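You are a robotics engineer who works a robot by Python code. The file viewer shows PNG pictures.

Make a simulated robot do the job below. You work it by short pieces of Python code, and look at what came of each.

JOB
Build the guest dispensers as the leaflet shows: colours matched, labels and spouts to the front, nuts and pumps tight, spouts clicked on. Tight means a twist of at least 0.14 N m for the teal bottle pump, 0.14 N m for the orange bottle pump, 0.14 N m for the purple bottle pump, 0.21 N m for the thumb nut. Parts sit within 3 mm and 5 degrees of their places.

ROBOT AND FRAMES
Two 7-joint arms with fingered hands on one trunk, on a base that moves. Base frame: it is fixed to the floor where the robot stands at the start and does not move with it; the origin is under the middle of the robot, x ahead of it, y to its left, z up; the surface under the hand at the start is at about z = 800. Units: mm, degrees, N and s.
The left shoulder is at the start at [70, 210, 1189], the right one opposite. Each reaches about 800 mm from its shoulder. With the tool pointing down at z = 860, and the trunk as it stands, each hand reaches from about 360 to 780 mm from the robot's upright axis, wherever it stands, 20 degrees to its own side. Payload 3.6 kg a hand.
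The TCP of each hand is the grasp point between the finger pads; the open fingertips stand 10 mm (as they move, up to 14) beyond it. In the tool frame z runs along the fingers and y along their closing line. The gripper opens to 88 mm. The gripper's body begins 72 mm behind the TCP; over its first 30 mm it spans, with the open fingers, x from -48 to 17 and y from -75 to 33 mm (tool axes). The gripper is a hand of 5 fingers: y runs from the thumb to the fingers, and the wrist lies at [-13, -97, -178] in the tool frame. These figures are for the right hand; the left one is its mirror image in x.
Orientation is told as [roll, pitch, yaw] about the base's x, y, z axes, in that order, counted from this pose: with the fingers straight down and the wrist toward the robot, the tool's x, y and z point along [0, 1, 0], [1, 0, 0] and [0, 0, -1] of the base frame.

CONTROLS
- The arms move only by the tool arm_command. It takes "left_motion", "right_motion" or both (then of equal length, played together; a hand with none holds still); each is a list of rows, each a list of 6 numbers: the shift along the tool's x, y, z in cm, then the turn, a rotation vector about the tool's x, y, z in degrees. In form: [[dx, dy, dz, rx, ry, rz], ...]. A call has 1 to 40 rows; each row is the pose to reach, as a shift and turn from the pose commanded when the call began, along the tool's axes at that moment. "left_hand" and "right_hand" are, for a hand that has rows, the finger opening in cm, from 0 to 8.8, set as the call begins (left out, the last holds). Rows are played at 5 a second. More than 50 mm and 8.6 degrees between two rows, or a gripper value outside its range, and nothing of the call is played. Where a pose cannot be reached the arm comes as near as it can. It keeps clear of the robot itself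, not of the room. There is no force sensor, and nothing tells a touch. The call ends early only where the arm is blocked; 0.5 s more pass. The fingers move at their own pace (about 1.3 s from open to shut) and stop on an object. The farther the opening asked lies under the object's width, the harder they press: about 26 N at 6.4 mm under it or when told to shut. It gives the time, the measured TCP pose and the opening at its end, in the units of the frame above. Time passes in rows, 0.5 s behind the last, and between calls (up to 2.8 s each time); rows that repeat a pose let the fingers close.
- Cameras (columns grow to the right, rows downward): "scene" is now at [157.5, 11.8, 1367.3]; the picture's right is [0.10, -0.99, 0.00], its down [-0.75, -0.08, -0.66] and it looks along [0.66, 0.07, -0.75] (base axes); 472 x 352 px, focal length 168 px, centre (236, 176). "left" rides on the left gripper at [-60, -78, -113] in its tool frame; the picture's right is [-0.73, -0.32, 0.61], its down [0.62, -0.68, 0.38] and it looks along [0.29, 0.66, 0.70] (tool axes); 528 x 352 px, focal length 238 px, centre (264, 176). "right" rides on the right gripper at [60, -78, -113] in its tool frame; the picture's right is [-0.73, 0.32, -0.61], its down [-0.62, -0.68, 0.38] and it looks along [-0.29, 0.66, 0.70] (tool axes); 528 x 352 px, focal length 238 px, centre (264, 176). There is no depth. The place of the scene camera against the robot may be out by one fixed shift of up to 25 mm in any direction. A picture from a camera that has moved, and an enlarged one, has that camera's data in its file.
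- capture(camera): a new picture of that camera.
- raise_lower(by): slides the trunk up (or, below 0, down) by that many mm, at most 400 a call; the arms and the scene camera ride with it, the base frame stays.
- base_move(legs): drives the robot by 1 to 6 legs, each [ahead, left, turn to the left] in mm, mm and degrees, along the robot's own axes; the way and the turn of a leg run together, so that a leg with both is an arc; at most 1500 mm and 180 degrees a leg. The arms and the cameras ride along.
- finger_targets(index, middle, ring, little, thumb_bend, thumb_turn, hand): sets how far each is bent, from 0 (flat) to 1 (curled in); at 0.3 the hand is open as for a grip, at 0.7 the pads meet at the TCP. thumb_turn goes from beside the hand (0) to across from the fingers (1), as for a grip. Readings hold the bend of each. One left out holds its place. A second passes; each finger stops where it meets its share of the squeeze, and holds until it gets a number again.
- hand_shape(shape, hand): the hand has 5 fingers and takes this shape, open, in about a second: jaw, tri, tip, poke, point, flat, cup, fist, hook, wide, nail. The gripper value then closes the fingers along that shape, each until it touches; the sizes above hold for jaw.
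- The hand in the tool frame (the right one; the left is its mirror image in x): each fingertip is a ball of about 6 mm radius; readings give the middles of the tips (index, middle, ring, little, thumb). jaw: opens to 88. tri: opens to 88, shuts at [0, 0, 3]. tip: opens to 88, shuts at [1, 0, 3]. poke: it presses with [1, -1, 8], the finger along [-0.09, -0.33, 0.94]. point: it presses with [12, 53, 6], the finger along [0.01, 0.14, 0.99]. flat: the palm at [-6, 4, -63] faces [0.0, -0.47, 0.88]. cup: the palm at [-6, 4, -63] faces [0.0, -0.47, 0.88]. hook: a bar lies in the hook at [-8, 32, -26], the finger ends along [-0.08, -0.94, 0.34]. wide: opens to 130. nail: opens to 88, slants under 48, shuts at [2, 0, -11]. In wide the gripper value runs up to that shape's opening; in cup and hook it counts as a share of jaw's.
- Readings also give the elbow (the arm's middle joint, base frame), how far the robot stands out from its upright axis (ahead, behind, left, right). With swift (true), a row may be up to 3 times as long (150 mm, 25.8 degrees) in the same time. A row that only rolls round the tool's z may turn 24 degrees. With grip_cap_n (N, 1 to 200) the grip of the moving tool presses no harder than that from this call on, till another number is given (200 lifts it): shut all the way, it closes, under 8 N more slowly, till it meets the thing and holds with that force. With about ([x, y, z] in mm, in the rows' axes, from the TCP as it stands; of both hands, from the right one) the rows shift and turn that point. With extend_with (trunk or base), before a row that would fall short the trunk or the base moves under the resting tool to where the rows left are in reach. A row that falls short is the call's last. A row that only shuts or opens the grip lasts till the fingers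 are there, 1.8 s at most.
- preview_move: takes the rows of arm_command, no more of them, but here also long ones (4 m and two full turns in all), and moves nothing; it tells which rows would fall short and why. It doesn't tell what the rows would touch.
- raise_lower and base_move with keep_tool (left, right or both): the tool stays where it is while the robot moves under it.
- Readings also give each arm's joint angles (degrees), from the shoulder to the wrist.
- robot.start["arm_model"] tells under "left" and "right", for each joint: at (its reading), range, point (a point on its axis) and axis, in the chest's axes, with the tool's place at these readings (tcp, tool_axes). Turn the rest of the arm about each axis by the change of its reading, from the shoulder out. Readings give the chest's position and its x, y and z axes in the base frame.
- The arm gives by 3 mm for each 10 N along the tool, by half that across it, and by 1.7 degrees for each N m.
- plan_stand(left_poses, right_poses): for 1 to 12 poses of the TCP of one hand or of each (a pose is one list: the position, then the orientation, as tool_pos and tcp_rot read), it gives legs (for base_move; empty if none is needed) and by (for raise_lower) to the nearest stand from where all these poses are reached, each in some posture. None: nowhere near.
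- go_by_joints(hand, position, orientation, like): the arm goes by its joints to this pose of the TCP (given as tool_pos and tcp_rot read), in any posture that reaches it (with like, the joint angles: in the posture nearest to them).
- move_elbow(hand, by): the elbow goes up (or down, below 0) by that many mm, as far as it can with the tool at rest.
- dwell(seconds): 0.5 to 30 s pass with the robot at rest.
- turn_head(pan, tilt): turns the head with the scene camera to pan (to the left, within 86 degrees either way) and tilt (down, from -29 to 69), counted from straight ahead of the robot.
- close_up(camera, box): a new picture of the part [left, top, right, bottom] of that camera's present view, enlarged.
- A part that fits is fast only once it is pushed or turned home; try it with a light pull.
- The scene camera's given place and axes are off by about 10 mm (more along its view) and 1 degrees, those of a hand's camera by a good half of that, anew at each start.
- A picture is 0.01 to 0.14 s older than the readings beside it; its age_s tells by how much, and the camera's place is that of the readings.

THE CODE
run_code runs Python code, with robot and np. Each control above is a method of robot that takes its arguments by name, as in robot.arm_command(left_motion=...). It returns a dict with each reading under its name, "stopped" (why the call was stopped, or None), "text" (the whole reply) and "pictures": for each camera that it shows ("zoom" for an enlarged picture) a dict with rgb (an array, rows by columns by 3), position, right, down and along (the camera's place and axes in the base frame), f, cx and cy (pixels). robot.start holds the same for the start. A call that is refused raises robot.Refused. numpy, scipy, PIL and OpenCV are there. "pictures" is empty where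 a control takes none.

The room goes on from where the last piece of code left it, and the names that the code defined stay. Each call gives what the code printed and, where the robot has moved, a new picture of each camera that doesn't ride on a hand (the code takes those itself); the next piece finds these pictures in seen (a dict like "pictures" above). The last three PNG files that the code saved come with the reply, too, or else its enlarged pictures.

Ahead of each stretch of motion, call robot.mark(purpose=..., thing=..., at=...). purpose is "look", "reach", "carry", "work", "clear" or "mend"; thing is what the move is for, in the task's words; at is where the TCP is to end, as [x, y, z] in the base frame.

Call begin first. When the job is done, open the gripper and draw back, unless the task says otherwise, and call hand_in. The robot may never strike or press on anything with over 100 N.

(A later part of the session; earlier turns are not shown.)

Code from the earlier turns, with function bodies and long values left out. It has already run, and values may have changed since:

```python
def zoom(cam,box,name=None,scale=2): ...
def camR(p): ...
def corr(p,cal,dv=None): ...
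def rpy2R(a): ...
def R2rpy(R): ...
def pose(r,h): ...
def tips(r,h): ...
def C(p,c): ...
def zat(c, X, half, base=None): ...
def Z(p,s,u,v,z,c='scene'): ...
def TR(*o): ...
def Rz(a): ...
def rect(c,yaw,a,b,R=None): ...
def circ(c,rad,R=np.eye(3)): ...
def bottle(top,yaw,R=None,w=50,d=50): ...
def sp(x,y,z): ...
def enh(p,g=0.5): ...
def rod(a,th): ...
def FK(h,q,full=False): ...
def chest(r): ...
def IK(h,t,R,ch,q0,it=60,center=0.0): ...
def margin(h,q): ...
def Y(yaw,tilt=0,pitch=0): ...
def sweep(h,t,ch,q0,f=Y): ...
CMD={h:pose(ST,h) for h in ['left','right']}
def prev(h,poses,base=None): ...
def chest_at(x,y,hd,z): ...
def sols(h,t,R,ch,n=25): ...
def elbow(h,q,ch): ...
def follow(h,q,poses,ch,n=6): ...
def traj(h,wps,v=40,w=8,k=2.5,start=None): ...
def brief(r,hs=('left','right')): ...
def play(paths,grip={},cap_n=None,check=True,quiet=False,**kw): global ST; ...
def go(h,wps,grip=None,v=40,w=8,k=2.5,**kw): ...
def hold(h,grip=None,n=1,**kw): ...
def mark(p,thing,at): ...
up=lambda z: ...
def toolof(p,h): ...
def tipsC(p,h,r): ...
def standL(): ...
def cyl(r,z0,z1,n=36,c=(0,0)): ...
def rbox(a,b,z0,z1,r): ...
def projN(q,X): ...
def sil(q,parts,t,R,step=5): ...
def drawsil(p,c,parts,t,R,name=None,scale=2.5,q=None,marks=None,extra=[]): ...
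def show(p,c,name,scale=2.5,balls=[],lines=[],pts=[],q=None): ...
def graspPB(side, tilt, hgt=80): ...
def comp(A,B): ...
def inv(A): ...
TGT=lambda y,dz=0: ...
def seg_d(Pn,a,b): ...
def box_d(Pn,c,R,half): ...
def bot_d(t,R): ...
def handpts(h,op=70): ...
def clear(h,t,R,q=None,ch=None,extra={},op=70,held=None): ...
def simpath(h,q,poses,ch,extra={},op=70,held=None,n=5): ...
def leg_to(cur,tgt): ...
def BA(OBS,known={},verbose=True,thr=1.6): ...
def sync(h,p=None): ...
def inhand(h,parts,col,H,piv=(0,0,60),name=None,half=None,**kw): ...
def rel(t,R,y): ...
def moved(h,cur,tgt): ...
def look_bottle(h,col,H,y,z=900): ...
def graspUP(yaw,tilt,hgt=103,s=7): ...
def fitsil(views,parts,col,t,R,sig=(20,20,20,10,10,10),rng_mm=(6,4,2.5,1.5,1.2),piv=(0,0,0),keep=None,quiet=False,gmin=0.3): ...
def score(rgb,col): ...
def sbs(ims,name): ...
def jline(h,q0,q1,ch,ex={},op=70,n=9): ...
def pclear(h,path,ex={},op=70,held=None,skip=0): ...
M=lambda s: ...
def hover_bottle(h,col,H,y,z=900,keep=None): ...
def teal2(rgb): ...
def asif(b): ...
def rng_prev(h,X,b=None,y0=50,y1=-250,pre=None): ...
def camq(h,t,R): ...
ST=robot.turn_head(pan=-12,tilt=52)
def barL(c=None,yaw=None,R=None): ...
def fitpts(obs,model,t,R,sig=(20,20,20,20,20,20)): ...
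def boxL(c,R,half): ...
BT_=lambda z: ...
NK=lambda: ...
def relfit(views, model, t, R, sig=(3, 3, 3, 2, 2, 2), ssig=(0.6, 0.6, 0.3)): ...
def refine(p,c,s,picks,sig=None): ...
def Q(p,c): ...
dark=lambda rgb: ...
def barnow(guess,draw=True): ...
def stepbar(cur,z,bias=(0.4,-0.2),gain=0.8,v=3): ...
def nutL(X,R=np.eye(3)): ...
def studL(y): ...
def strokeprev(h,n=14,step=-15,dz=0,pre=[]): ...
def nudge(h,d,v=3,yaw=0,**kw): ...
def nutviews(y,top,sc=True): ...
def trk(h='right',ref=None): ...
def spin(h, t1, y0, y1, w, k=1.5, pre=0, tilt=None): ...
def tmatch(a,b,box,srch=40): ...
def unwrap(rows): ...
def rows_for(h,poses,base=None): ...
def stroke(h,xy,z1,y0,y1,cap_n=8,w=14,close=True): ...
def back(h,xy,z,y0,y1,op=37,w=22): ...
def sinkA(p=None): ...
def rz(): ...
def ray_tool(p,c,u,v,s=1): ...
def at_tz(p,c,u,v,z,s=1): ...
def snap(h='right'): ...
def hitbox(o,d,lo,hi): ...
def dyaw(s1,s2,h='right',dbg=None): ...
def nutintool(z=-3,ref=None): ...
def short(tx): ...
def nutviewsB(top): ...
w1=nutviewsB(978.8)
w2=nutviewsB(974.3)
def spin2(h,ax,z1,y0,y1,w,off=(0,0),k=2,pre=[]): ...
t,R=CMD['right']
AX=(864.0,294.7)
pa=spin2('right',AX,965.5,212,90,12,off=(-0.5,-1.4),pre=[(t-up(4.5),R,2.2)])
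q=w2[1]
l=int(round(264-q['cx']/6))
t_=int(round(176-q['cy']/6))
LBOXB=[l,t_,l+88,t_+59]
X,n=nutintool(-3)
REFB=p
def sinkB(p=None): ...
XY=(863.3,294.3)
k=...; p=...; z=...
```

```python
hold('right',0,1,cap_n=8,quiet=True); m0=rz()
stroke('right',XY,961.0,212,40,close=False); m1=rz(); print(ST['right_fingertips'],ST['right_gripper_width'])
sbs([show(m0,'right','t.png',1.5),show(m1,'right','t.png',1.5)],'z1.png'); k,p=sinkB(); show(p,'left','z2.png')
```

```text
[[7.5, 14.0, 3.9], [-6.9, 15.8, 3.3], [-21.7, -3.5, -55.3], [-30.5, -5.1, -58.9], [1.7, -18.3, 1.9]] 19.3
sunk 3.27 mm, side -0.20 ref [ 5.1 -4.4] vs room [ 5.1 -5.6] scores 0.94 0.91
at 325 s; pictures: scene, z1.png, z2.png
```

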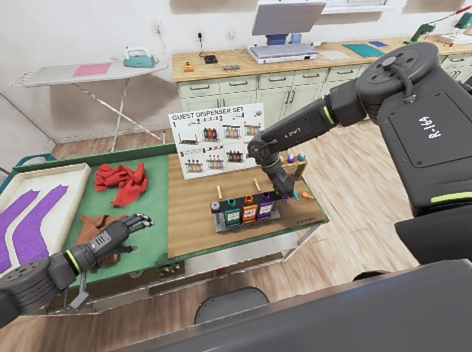

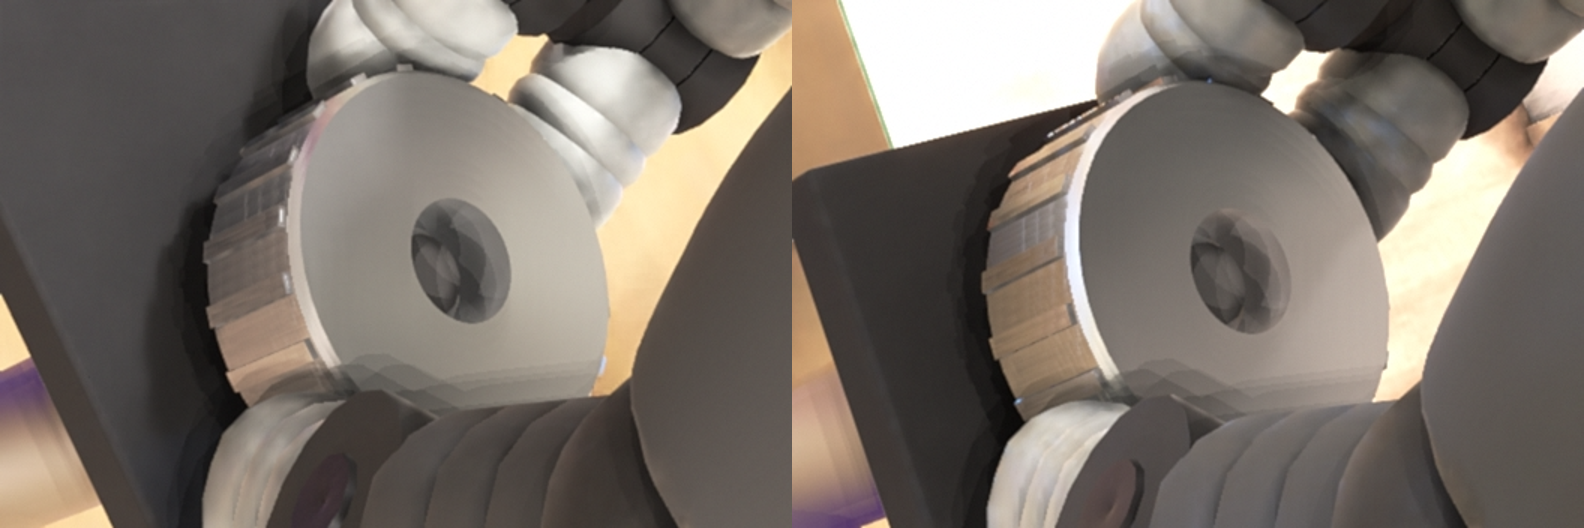

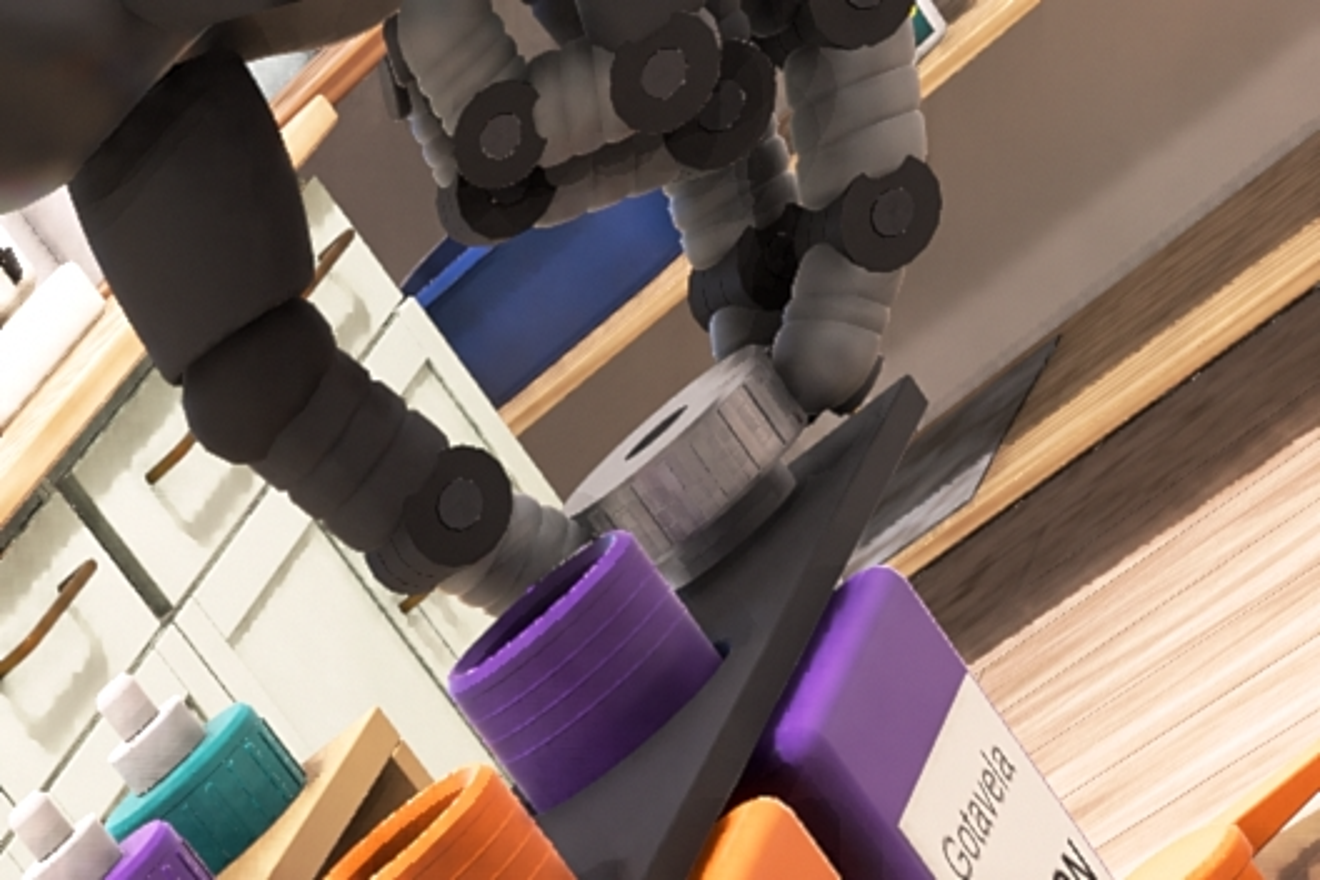

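```python
XY=(862.6,294.0)
stroke('right',XY,960.8,40,-10,close=False,w=10); m2=rz(); print(ST['right_fingertips'],ST['right_gripper_width'])
sbs([show(m1,'right','t.png',1.5),show(m2,'right','t.png',1.5)],'z1.png'); k,p=sinkB(); show(p,'left','z2.png')
```

```text
[[8.3, 14.8, 4.3], [-6.9, 15.8, 3.3], [-21.7, -3.5, -55.3], [-30.5, -5.1, -58.9], [0.9, -18.0, 2.6]] 19.3
sunk 3.65 mm, side -0.33 ref [ 1.8 -2.4] vs room [ 2.7 -3.5] scores 0.90 0.90
at 326 s; pictures: scene, z1.png, z2.png
```

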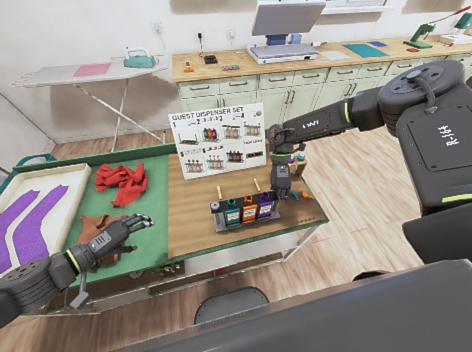

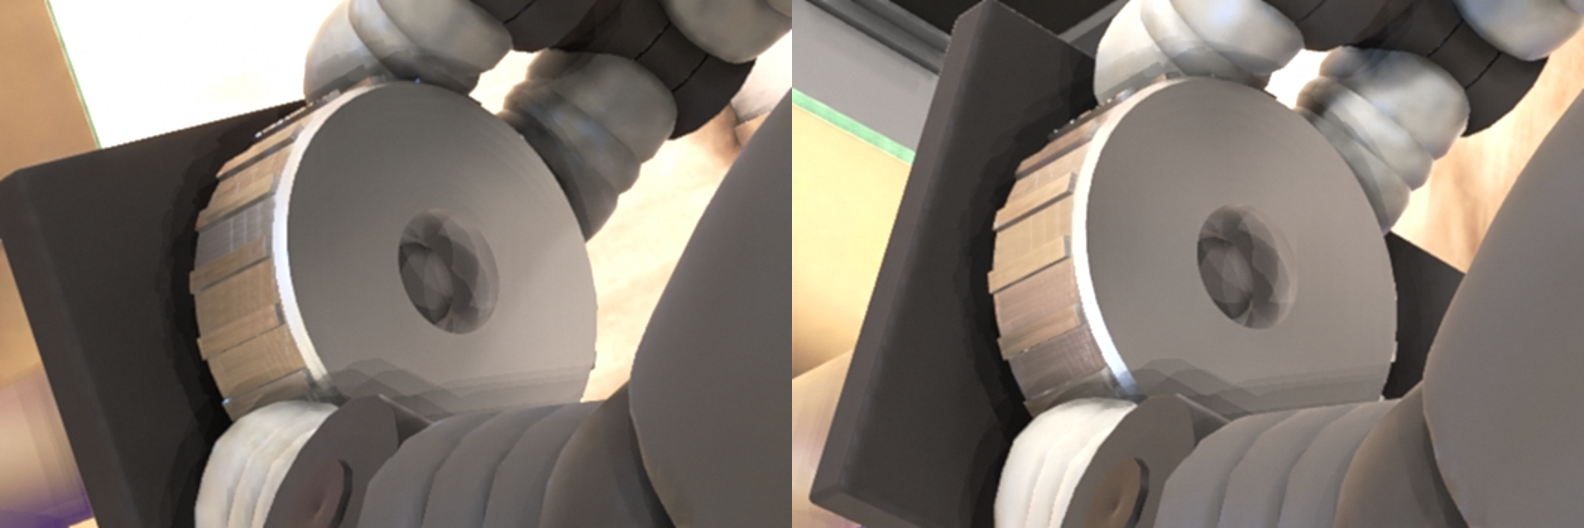

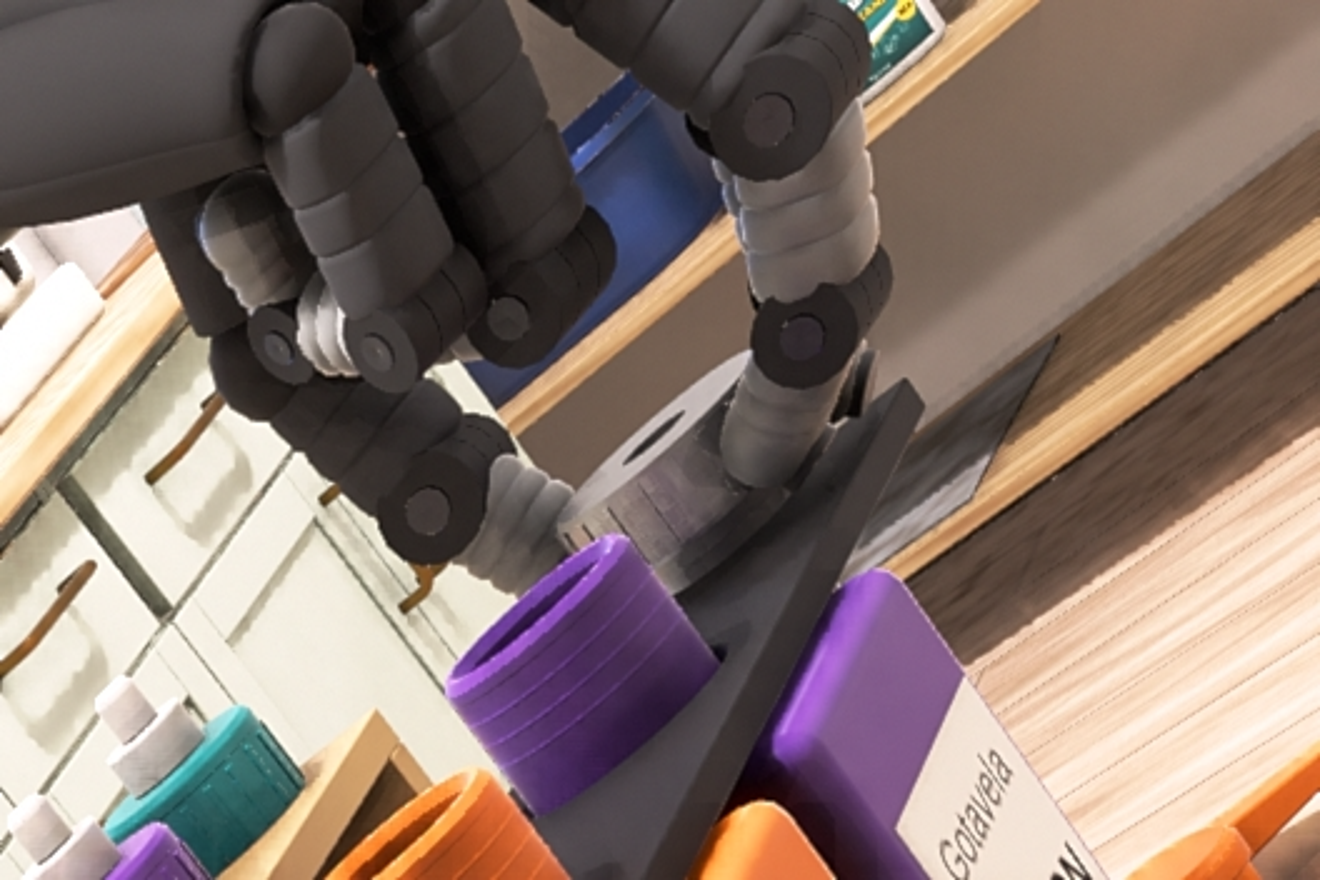

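```python
stroke('right',XY,960.7,-10,-45,close=False,w=9); m3=rz(); print(ST['right_fingertips'],ST['right_gripper_width'])
sbs([show(m2,'right','t.png',1.5),show(m3,'right','t.png',1.5)],'z1.png'); k,p=sinkB(); show(p,'left','z2.png')
```

```text
[[8.3, 14.8, 4.3], [-6.9, 15.8, 3.3], [-21.7, -3.5, -55.3], [-30.5, -5.1, -58.9], [0.5, -18.0, 1.6]] 19.3
sunk -5.31 mm, side -2.39 ref [ 2.8 -0.5] vs room [ 0.1 -1.7] scores 0.30 0.91
at 328 s; pictures: scene, z1.png, z2.png
```

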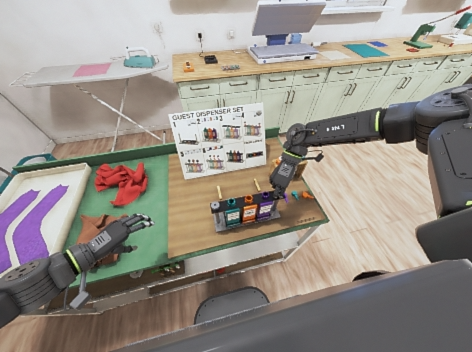

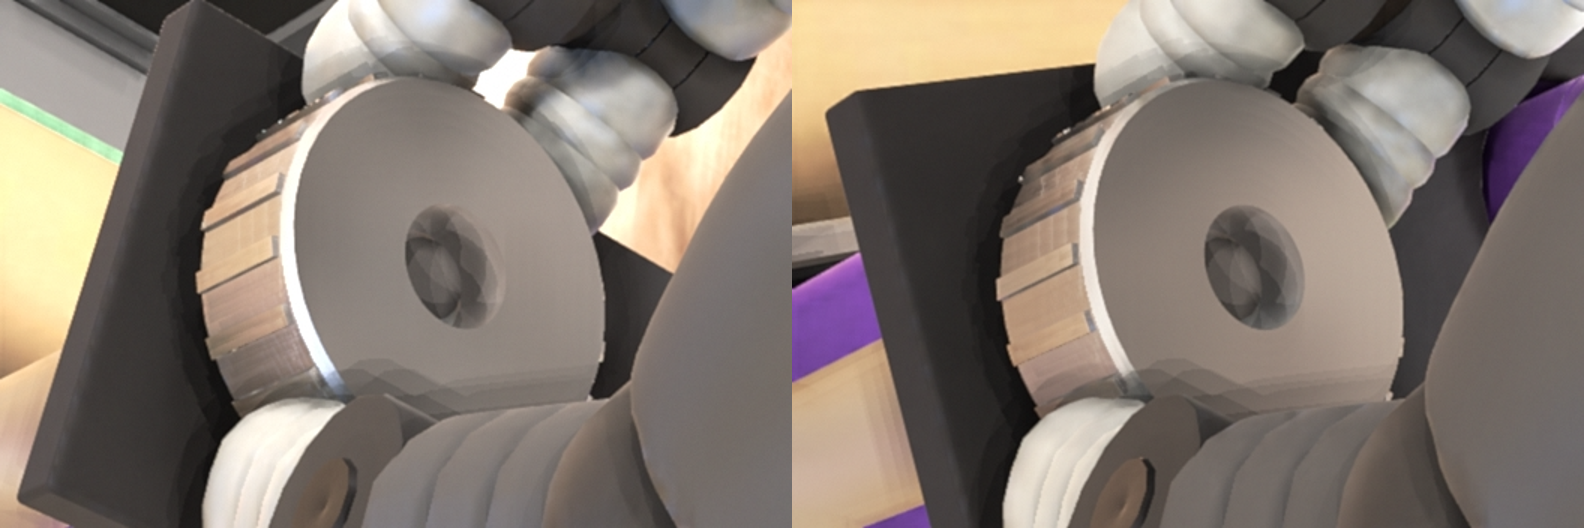

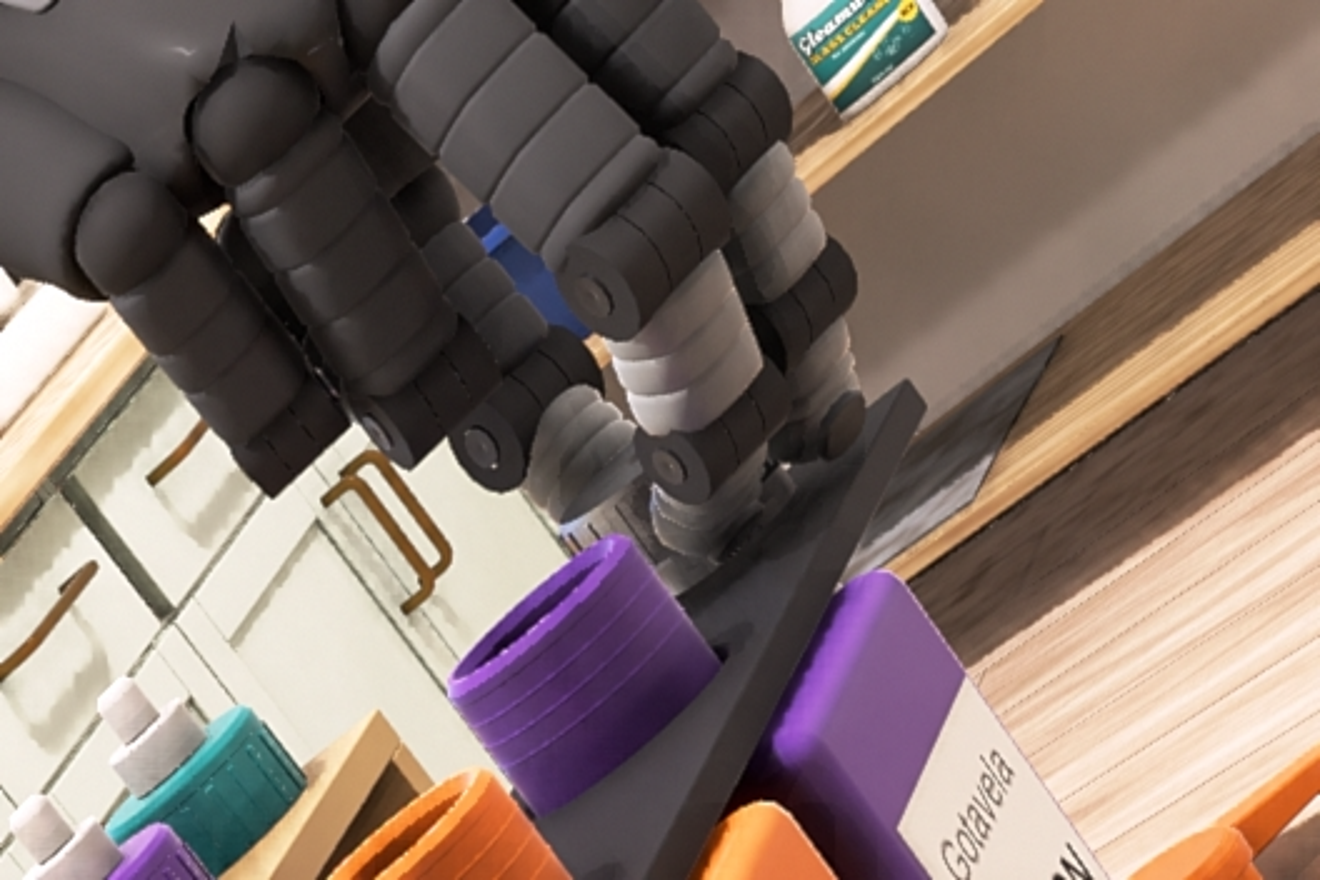

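```python
stroke('right',XY,960.6,-45,-72,close=False,w=9); m4=rz(); print(ST['right_fingertips'],ST['right_gripper_width'])
sbs([show(m3,'right','t.png',1.5),show(m4,'right','t.png',1.5)],'z1.png'); p=zoom('left',LBOXB); show(p,'left','z2.png')
```

```text
[[8.3, 14.8, 4.3], [-6.9, 15.8, 3.3], [-21.7, -3.5, -55.3], [-30.5, -5.1, -58.9], [0.5, -18.0, 1.6]] 19.1
at 330 s; pictures: scene, z1.png, z2.png
```

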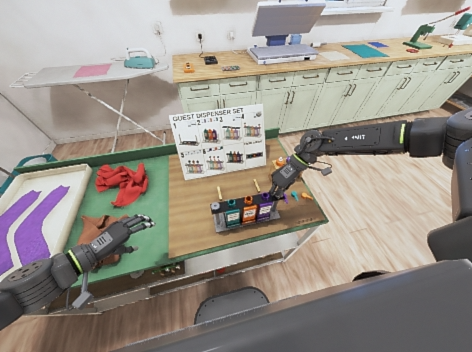

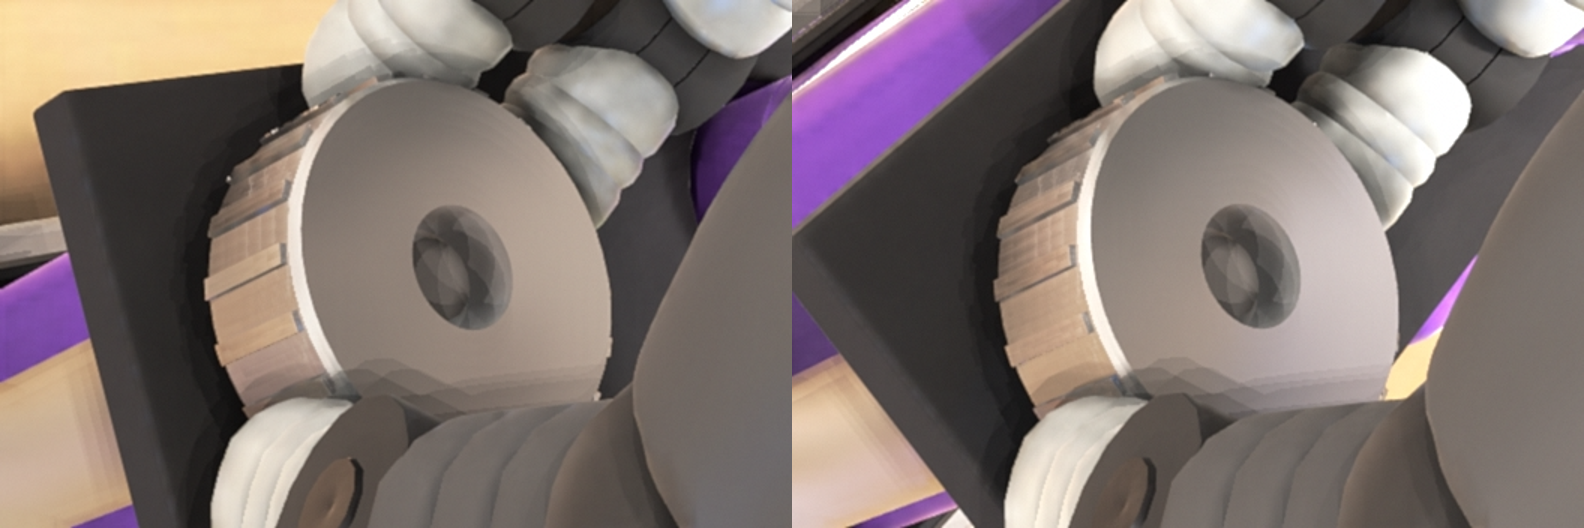

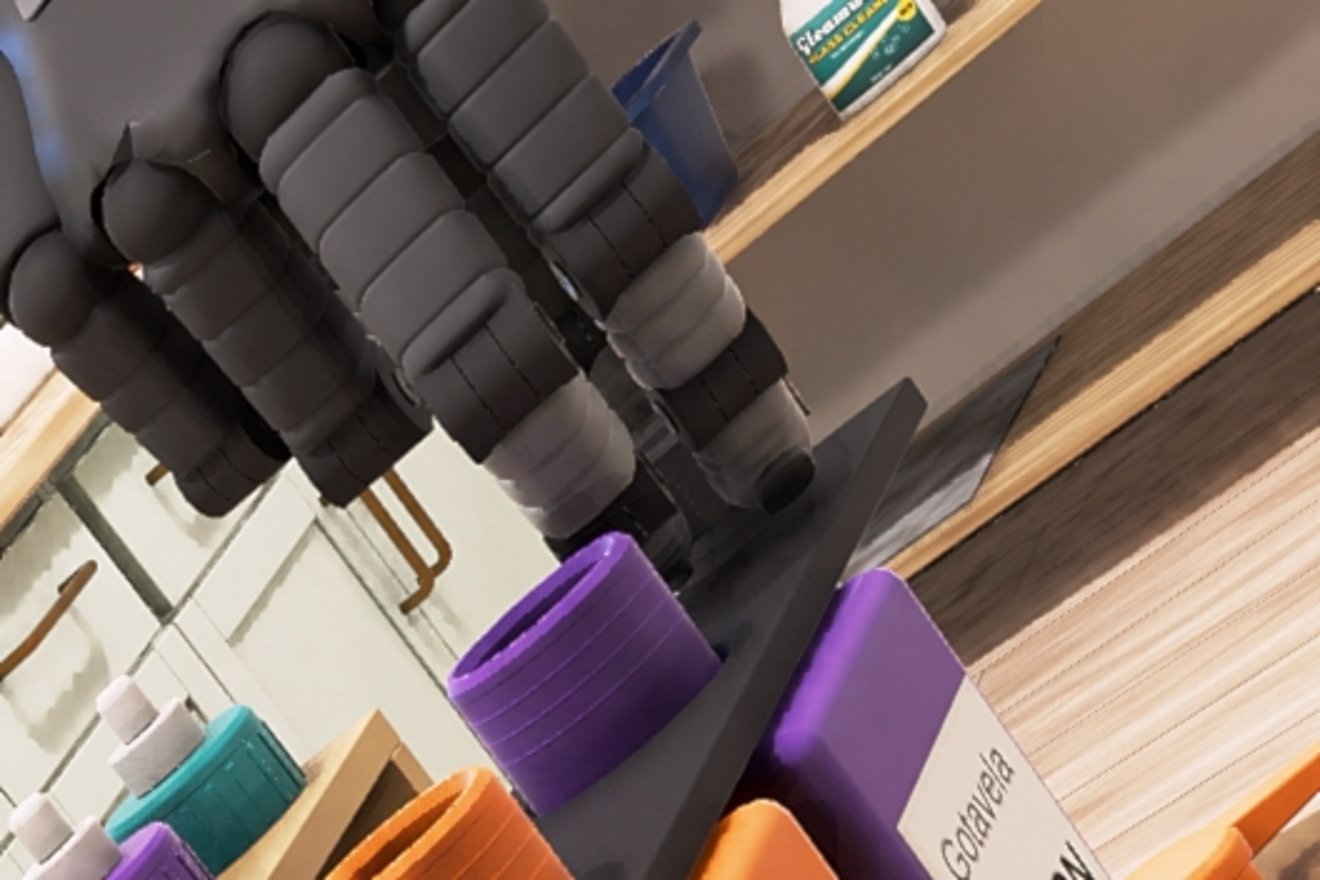

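```python
XY=(862.6,293.7); back('right',XY,960.6,-72,214); trk(); k,p=sinkB(); show(p,'left','z2.png'); X,n=nutintool(-3); show(n,'right','z1.png')
```

```text
yaw 214.1 actual [863.5 291.4 962.9] cmd [862.6 293.7 960.6] err [ 0.9 -2.3  2.3] w 37.1 chest [1282.3, 47.3, 1315.2] [-0.0015, -0.0001]
sunk 3.90 mm, side -0.55 ref [ 1.8 -2.7] vs room [ 6.2 -5.6] scores 0.97 0.99
nut in tool [-0.78, 0.0, -3.0] 0.98
at 334 s; pictures: scene, z2.png, z1.png
```

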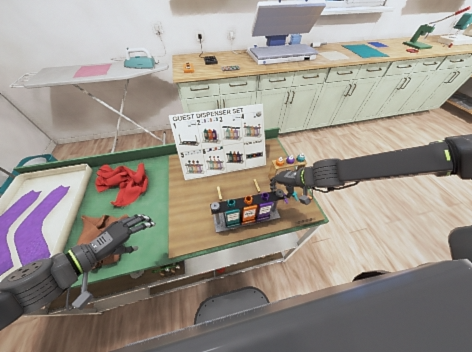

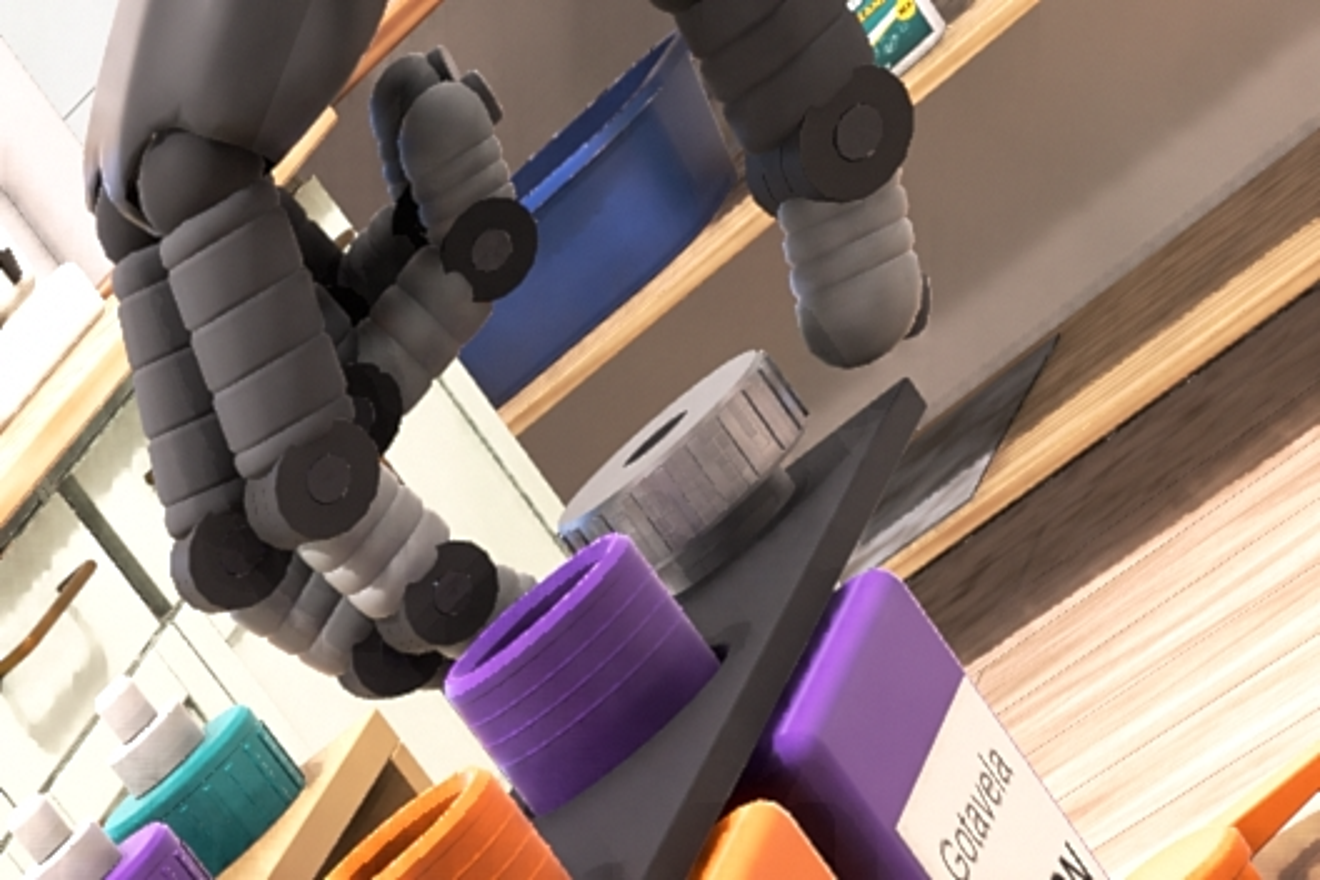

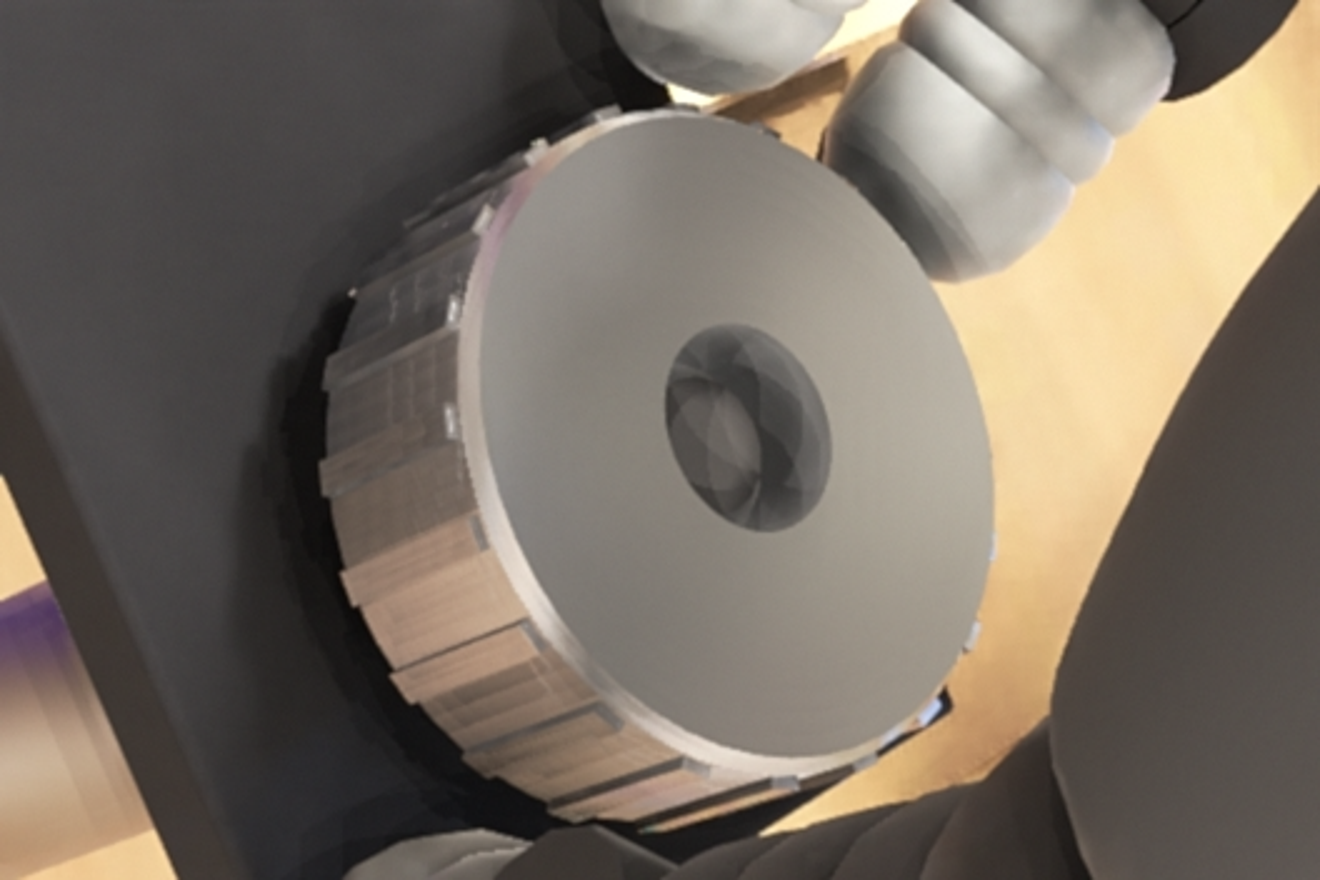

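```python
t,R=CMD['right']; t=t+R@[0.7,0,0]
r=play({'right':[(t,R)]*2},{'right':0},cap_n=26,quiet=True); hold('right',0,1,quiet=True) if ST['right_gripper_width']>22 else None
print(ST['right_fingertips'],ST['right_gripper_width']); X,m5=nutintool()
r=go('right',[(t,Y(187))],w=5,k=1); print(ST['right_fingertips']); X,m6=nutintool()
sbs([show(m5,'right','t.png',1.5),show(m6,'right','t.png',1.5)],'z1.png'); k,p=sinkB(); show(p,'left','z2.png')
```

```text
[[6.0, 15.2, 3.3], [-7.5, 15.7, 2.2], [-21.1, -5.9, -52.3], [-29.8, -7.1, -56.5], [-1.6, -16.4, 2.3]] 18.5
nut in tool [-2.18, 0.17, -3.0] 0.98
t=338.1 stopped=None
 right: [864.6 289.3 962.4] rpy [-0.2, 0.2, -172.9] err [ 1.6 -3.8  1.8] [0.22, -0.17, 0.1] w=17.9 q=[80, 71, -117, 128, -159, 51, -99]
 right joints allow a turn about the tool's z of: [300.0, -30.0]
[[6.0, 15.2, 3.3], [-9.1, 15.1, 3.3], [-20.3, -3.9, -53.8], [-30.9, -5.0, -59.1], [-2.1, -15.8, 1.5]]
nut in tool [-2.78, 0.05, -3.0] 0.97
sunk 3.93 mm, side -0.18 ref [ 1.7 -1.1] vs room [ 3.9 -3.8] scores 0.98 0.95
at 338 s; pictures: scene, z1.png, z2.png
```

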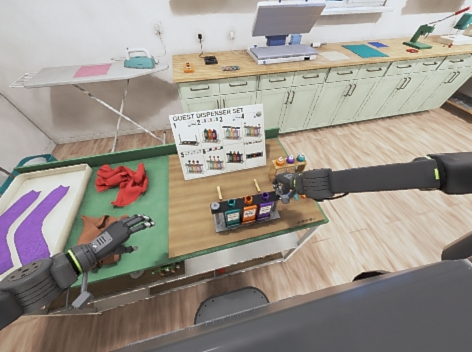

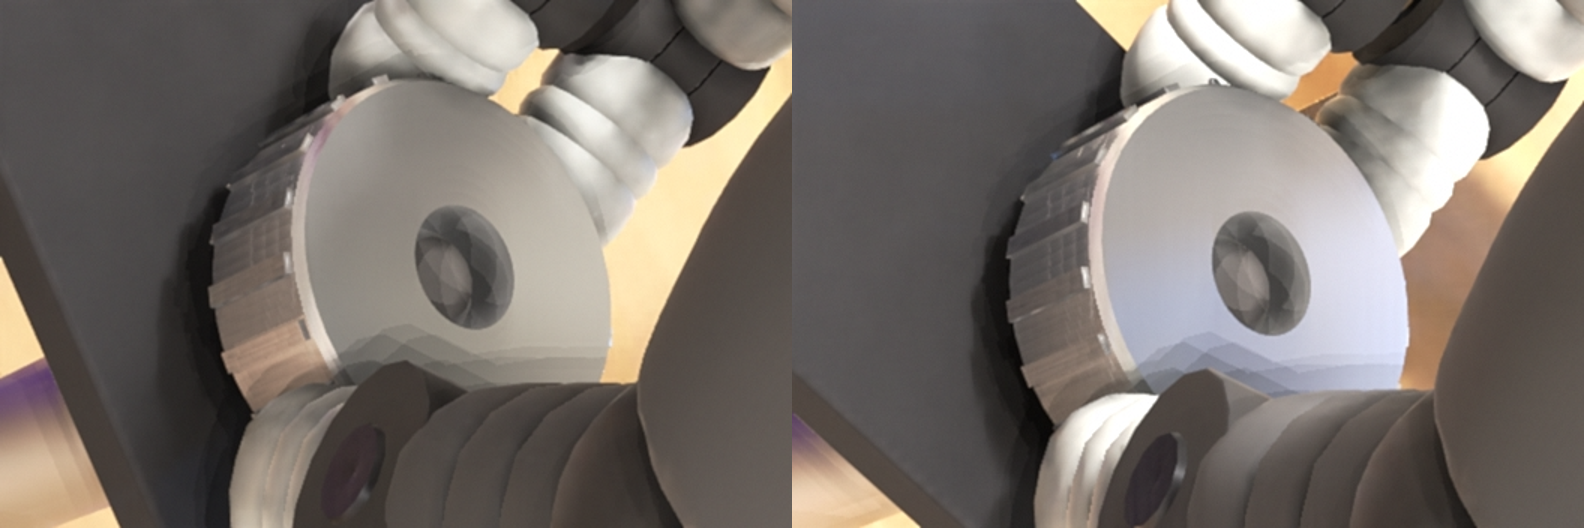

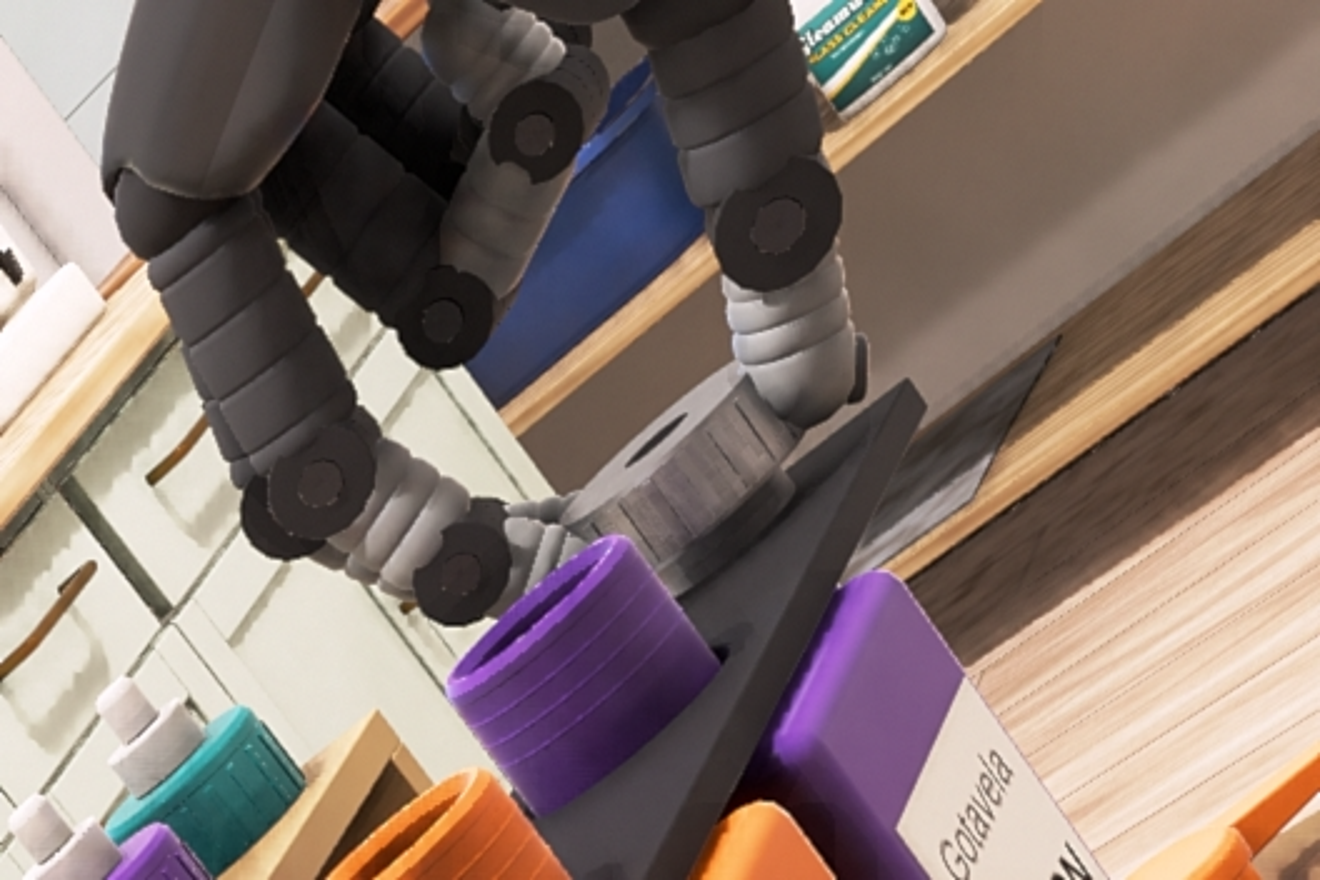

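```python
t,R=CMD['right']; t=t+R@[-0.8,0,0]
r=go('right',[(t,Y(160))],w=5,k=1); print(ST['right_fingertips']); X,m7=nutintool()
sbs([show(m6,'right','t.png',1.5),show(m7,'right','t.png',1.5)],'z1.png'); k,p=sinkB(); show(p,'left','z2.png')
```

```text
t=340.1 stopped=None
 right: [864.2 289.9 962.6] rpy [-0.2, -0.2, 160.2] err [ 1.3 -4.   2. ] [0.26, 0.12, 0.2] w=17.5 q=[74, 63, -112, 130, -158, 76, -74]
 right joints allow a turn about the tool's z of: [270.0, -60.0]
[[6.9, 14.1, 2.4], [-8.5, 16.3, 2.7], [-20.3, -3.9, -53.8], [-30.9, -5.0, -59.1], [-3.4, -16.4, 1.9]]
nut in tool [-3.36, 0.13, -3.0] 0.97
sunk 3.68 mm, side -0.01 ref [ 7.7 -2.9] vs room [ 4.7 -5.7] scores 0.96 0.93
at 340 s; pictures: scene, z1.png, z2.png
```

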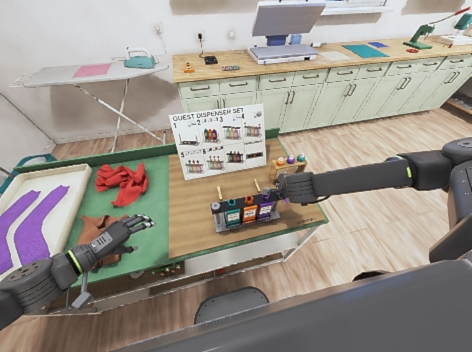

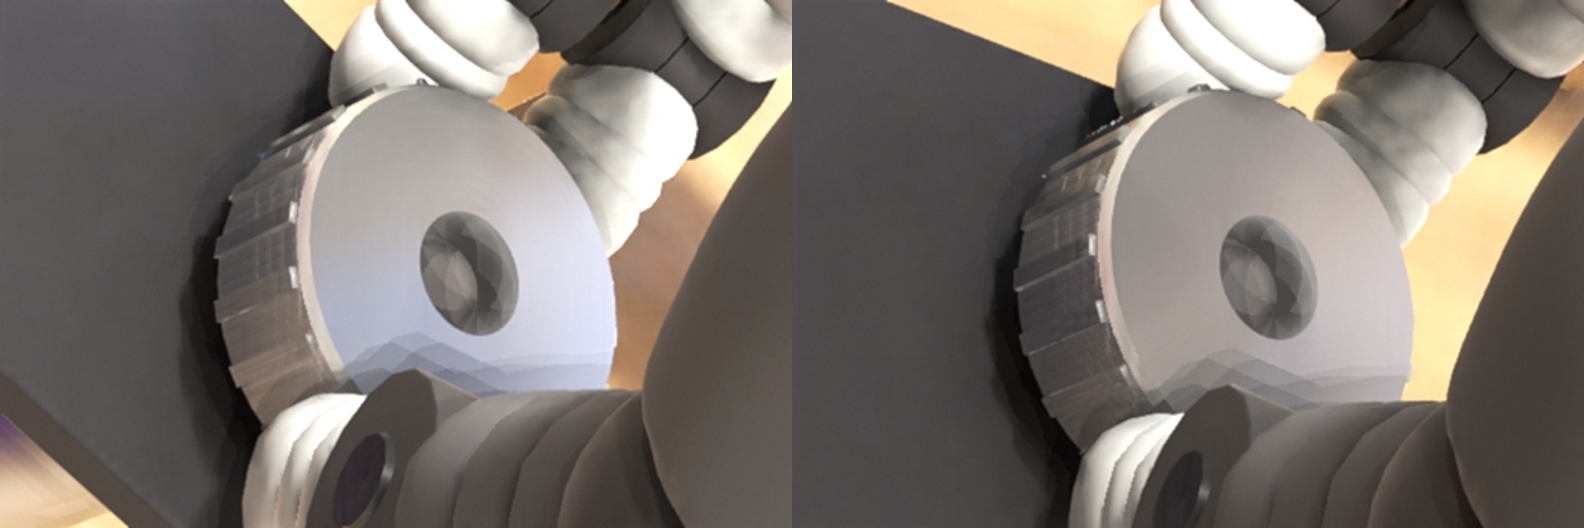

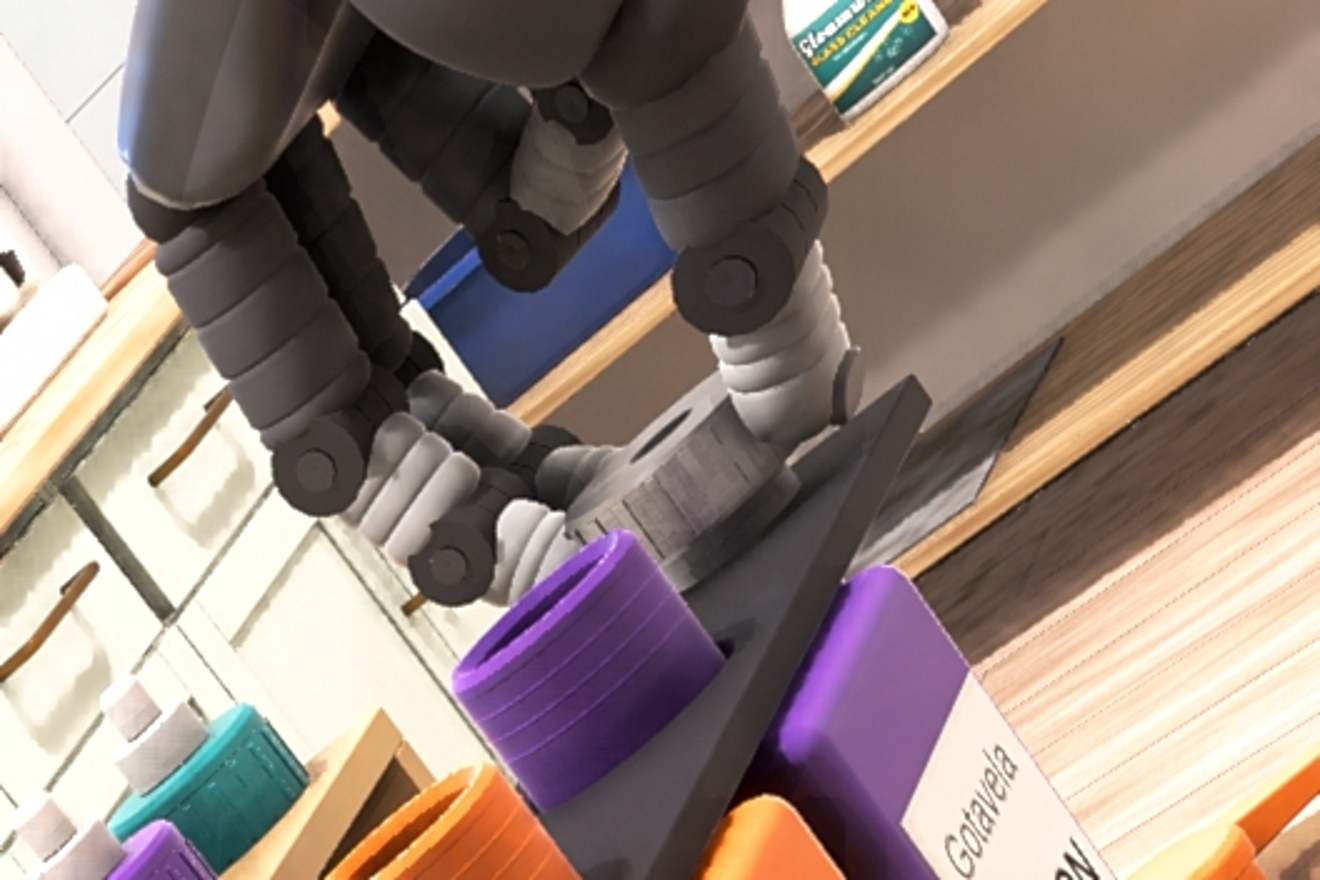

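```python
t,R=CMD['right']; t=t+R@[-0.5,0,0]
r=go('right',[(t,Y(146))],w=4,k=1); print(ST['right_fingertips']); X,m8=nutintool()
sbs([show(m7,'right','t.png',1.5),show(m8,'right','t.png',1.5)],'z1.png'); k,p=sinkB(); show(p,'left','z2.png')
```

```text
t=341.7 stopped=None
 right: [863.4 290.8 963.4] rpy [0.2, -0.1, 146.4] err [ 0.3 -3.6  2.8] [-0.11, 0.19, 0.4] w=16.5 q=[91, 54, -130, 129, -150, 80, -52]
 right joints allow a turn about the tool's z of: [260.0, -70.0]
[[7.2, 14.8, 2.9], [-5.2, 14.1, 2.4], [-21.1, -2.9, -55.1], [-30.9, -5.0, -59.1], [-2.7, -15.6, 1.9]]
nut in tool [-1.13, -0.33, -3.0] 0.97
sunk 3.67 mm, side 0.17 ref [3.7 0.2] vs room [-0.9 -1. ] scores 0.88 0.93
at 342 s; pictures: scene, z1.png, z2.png
```

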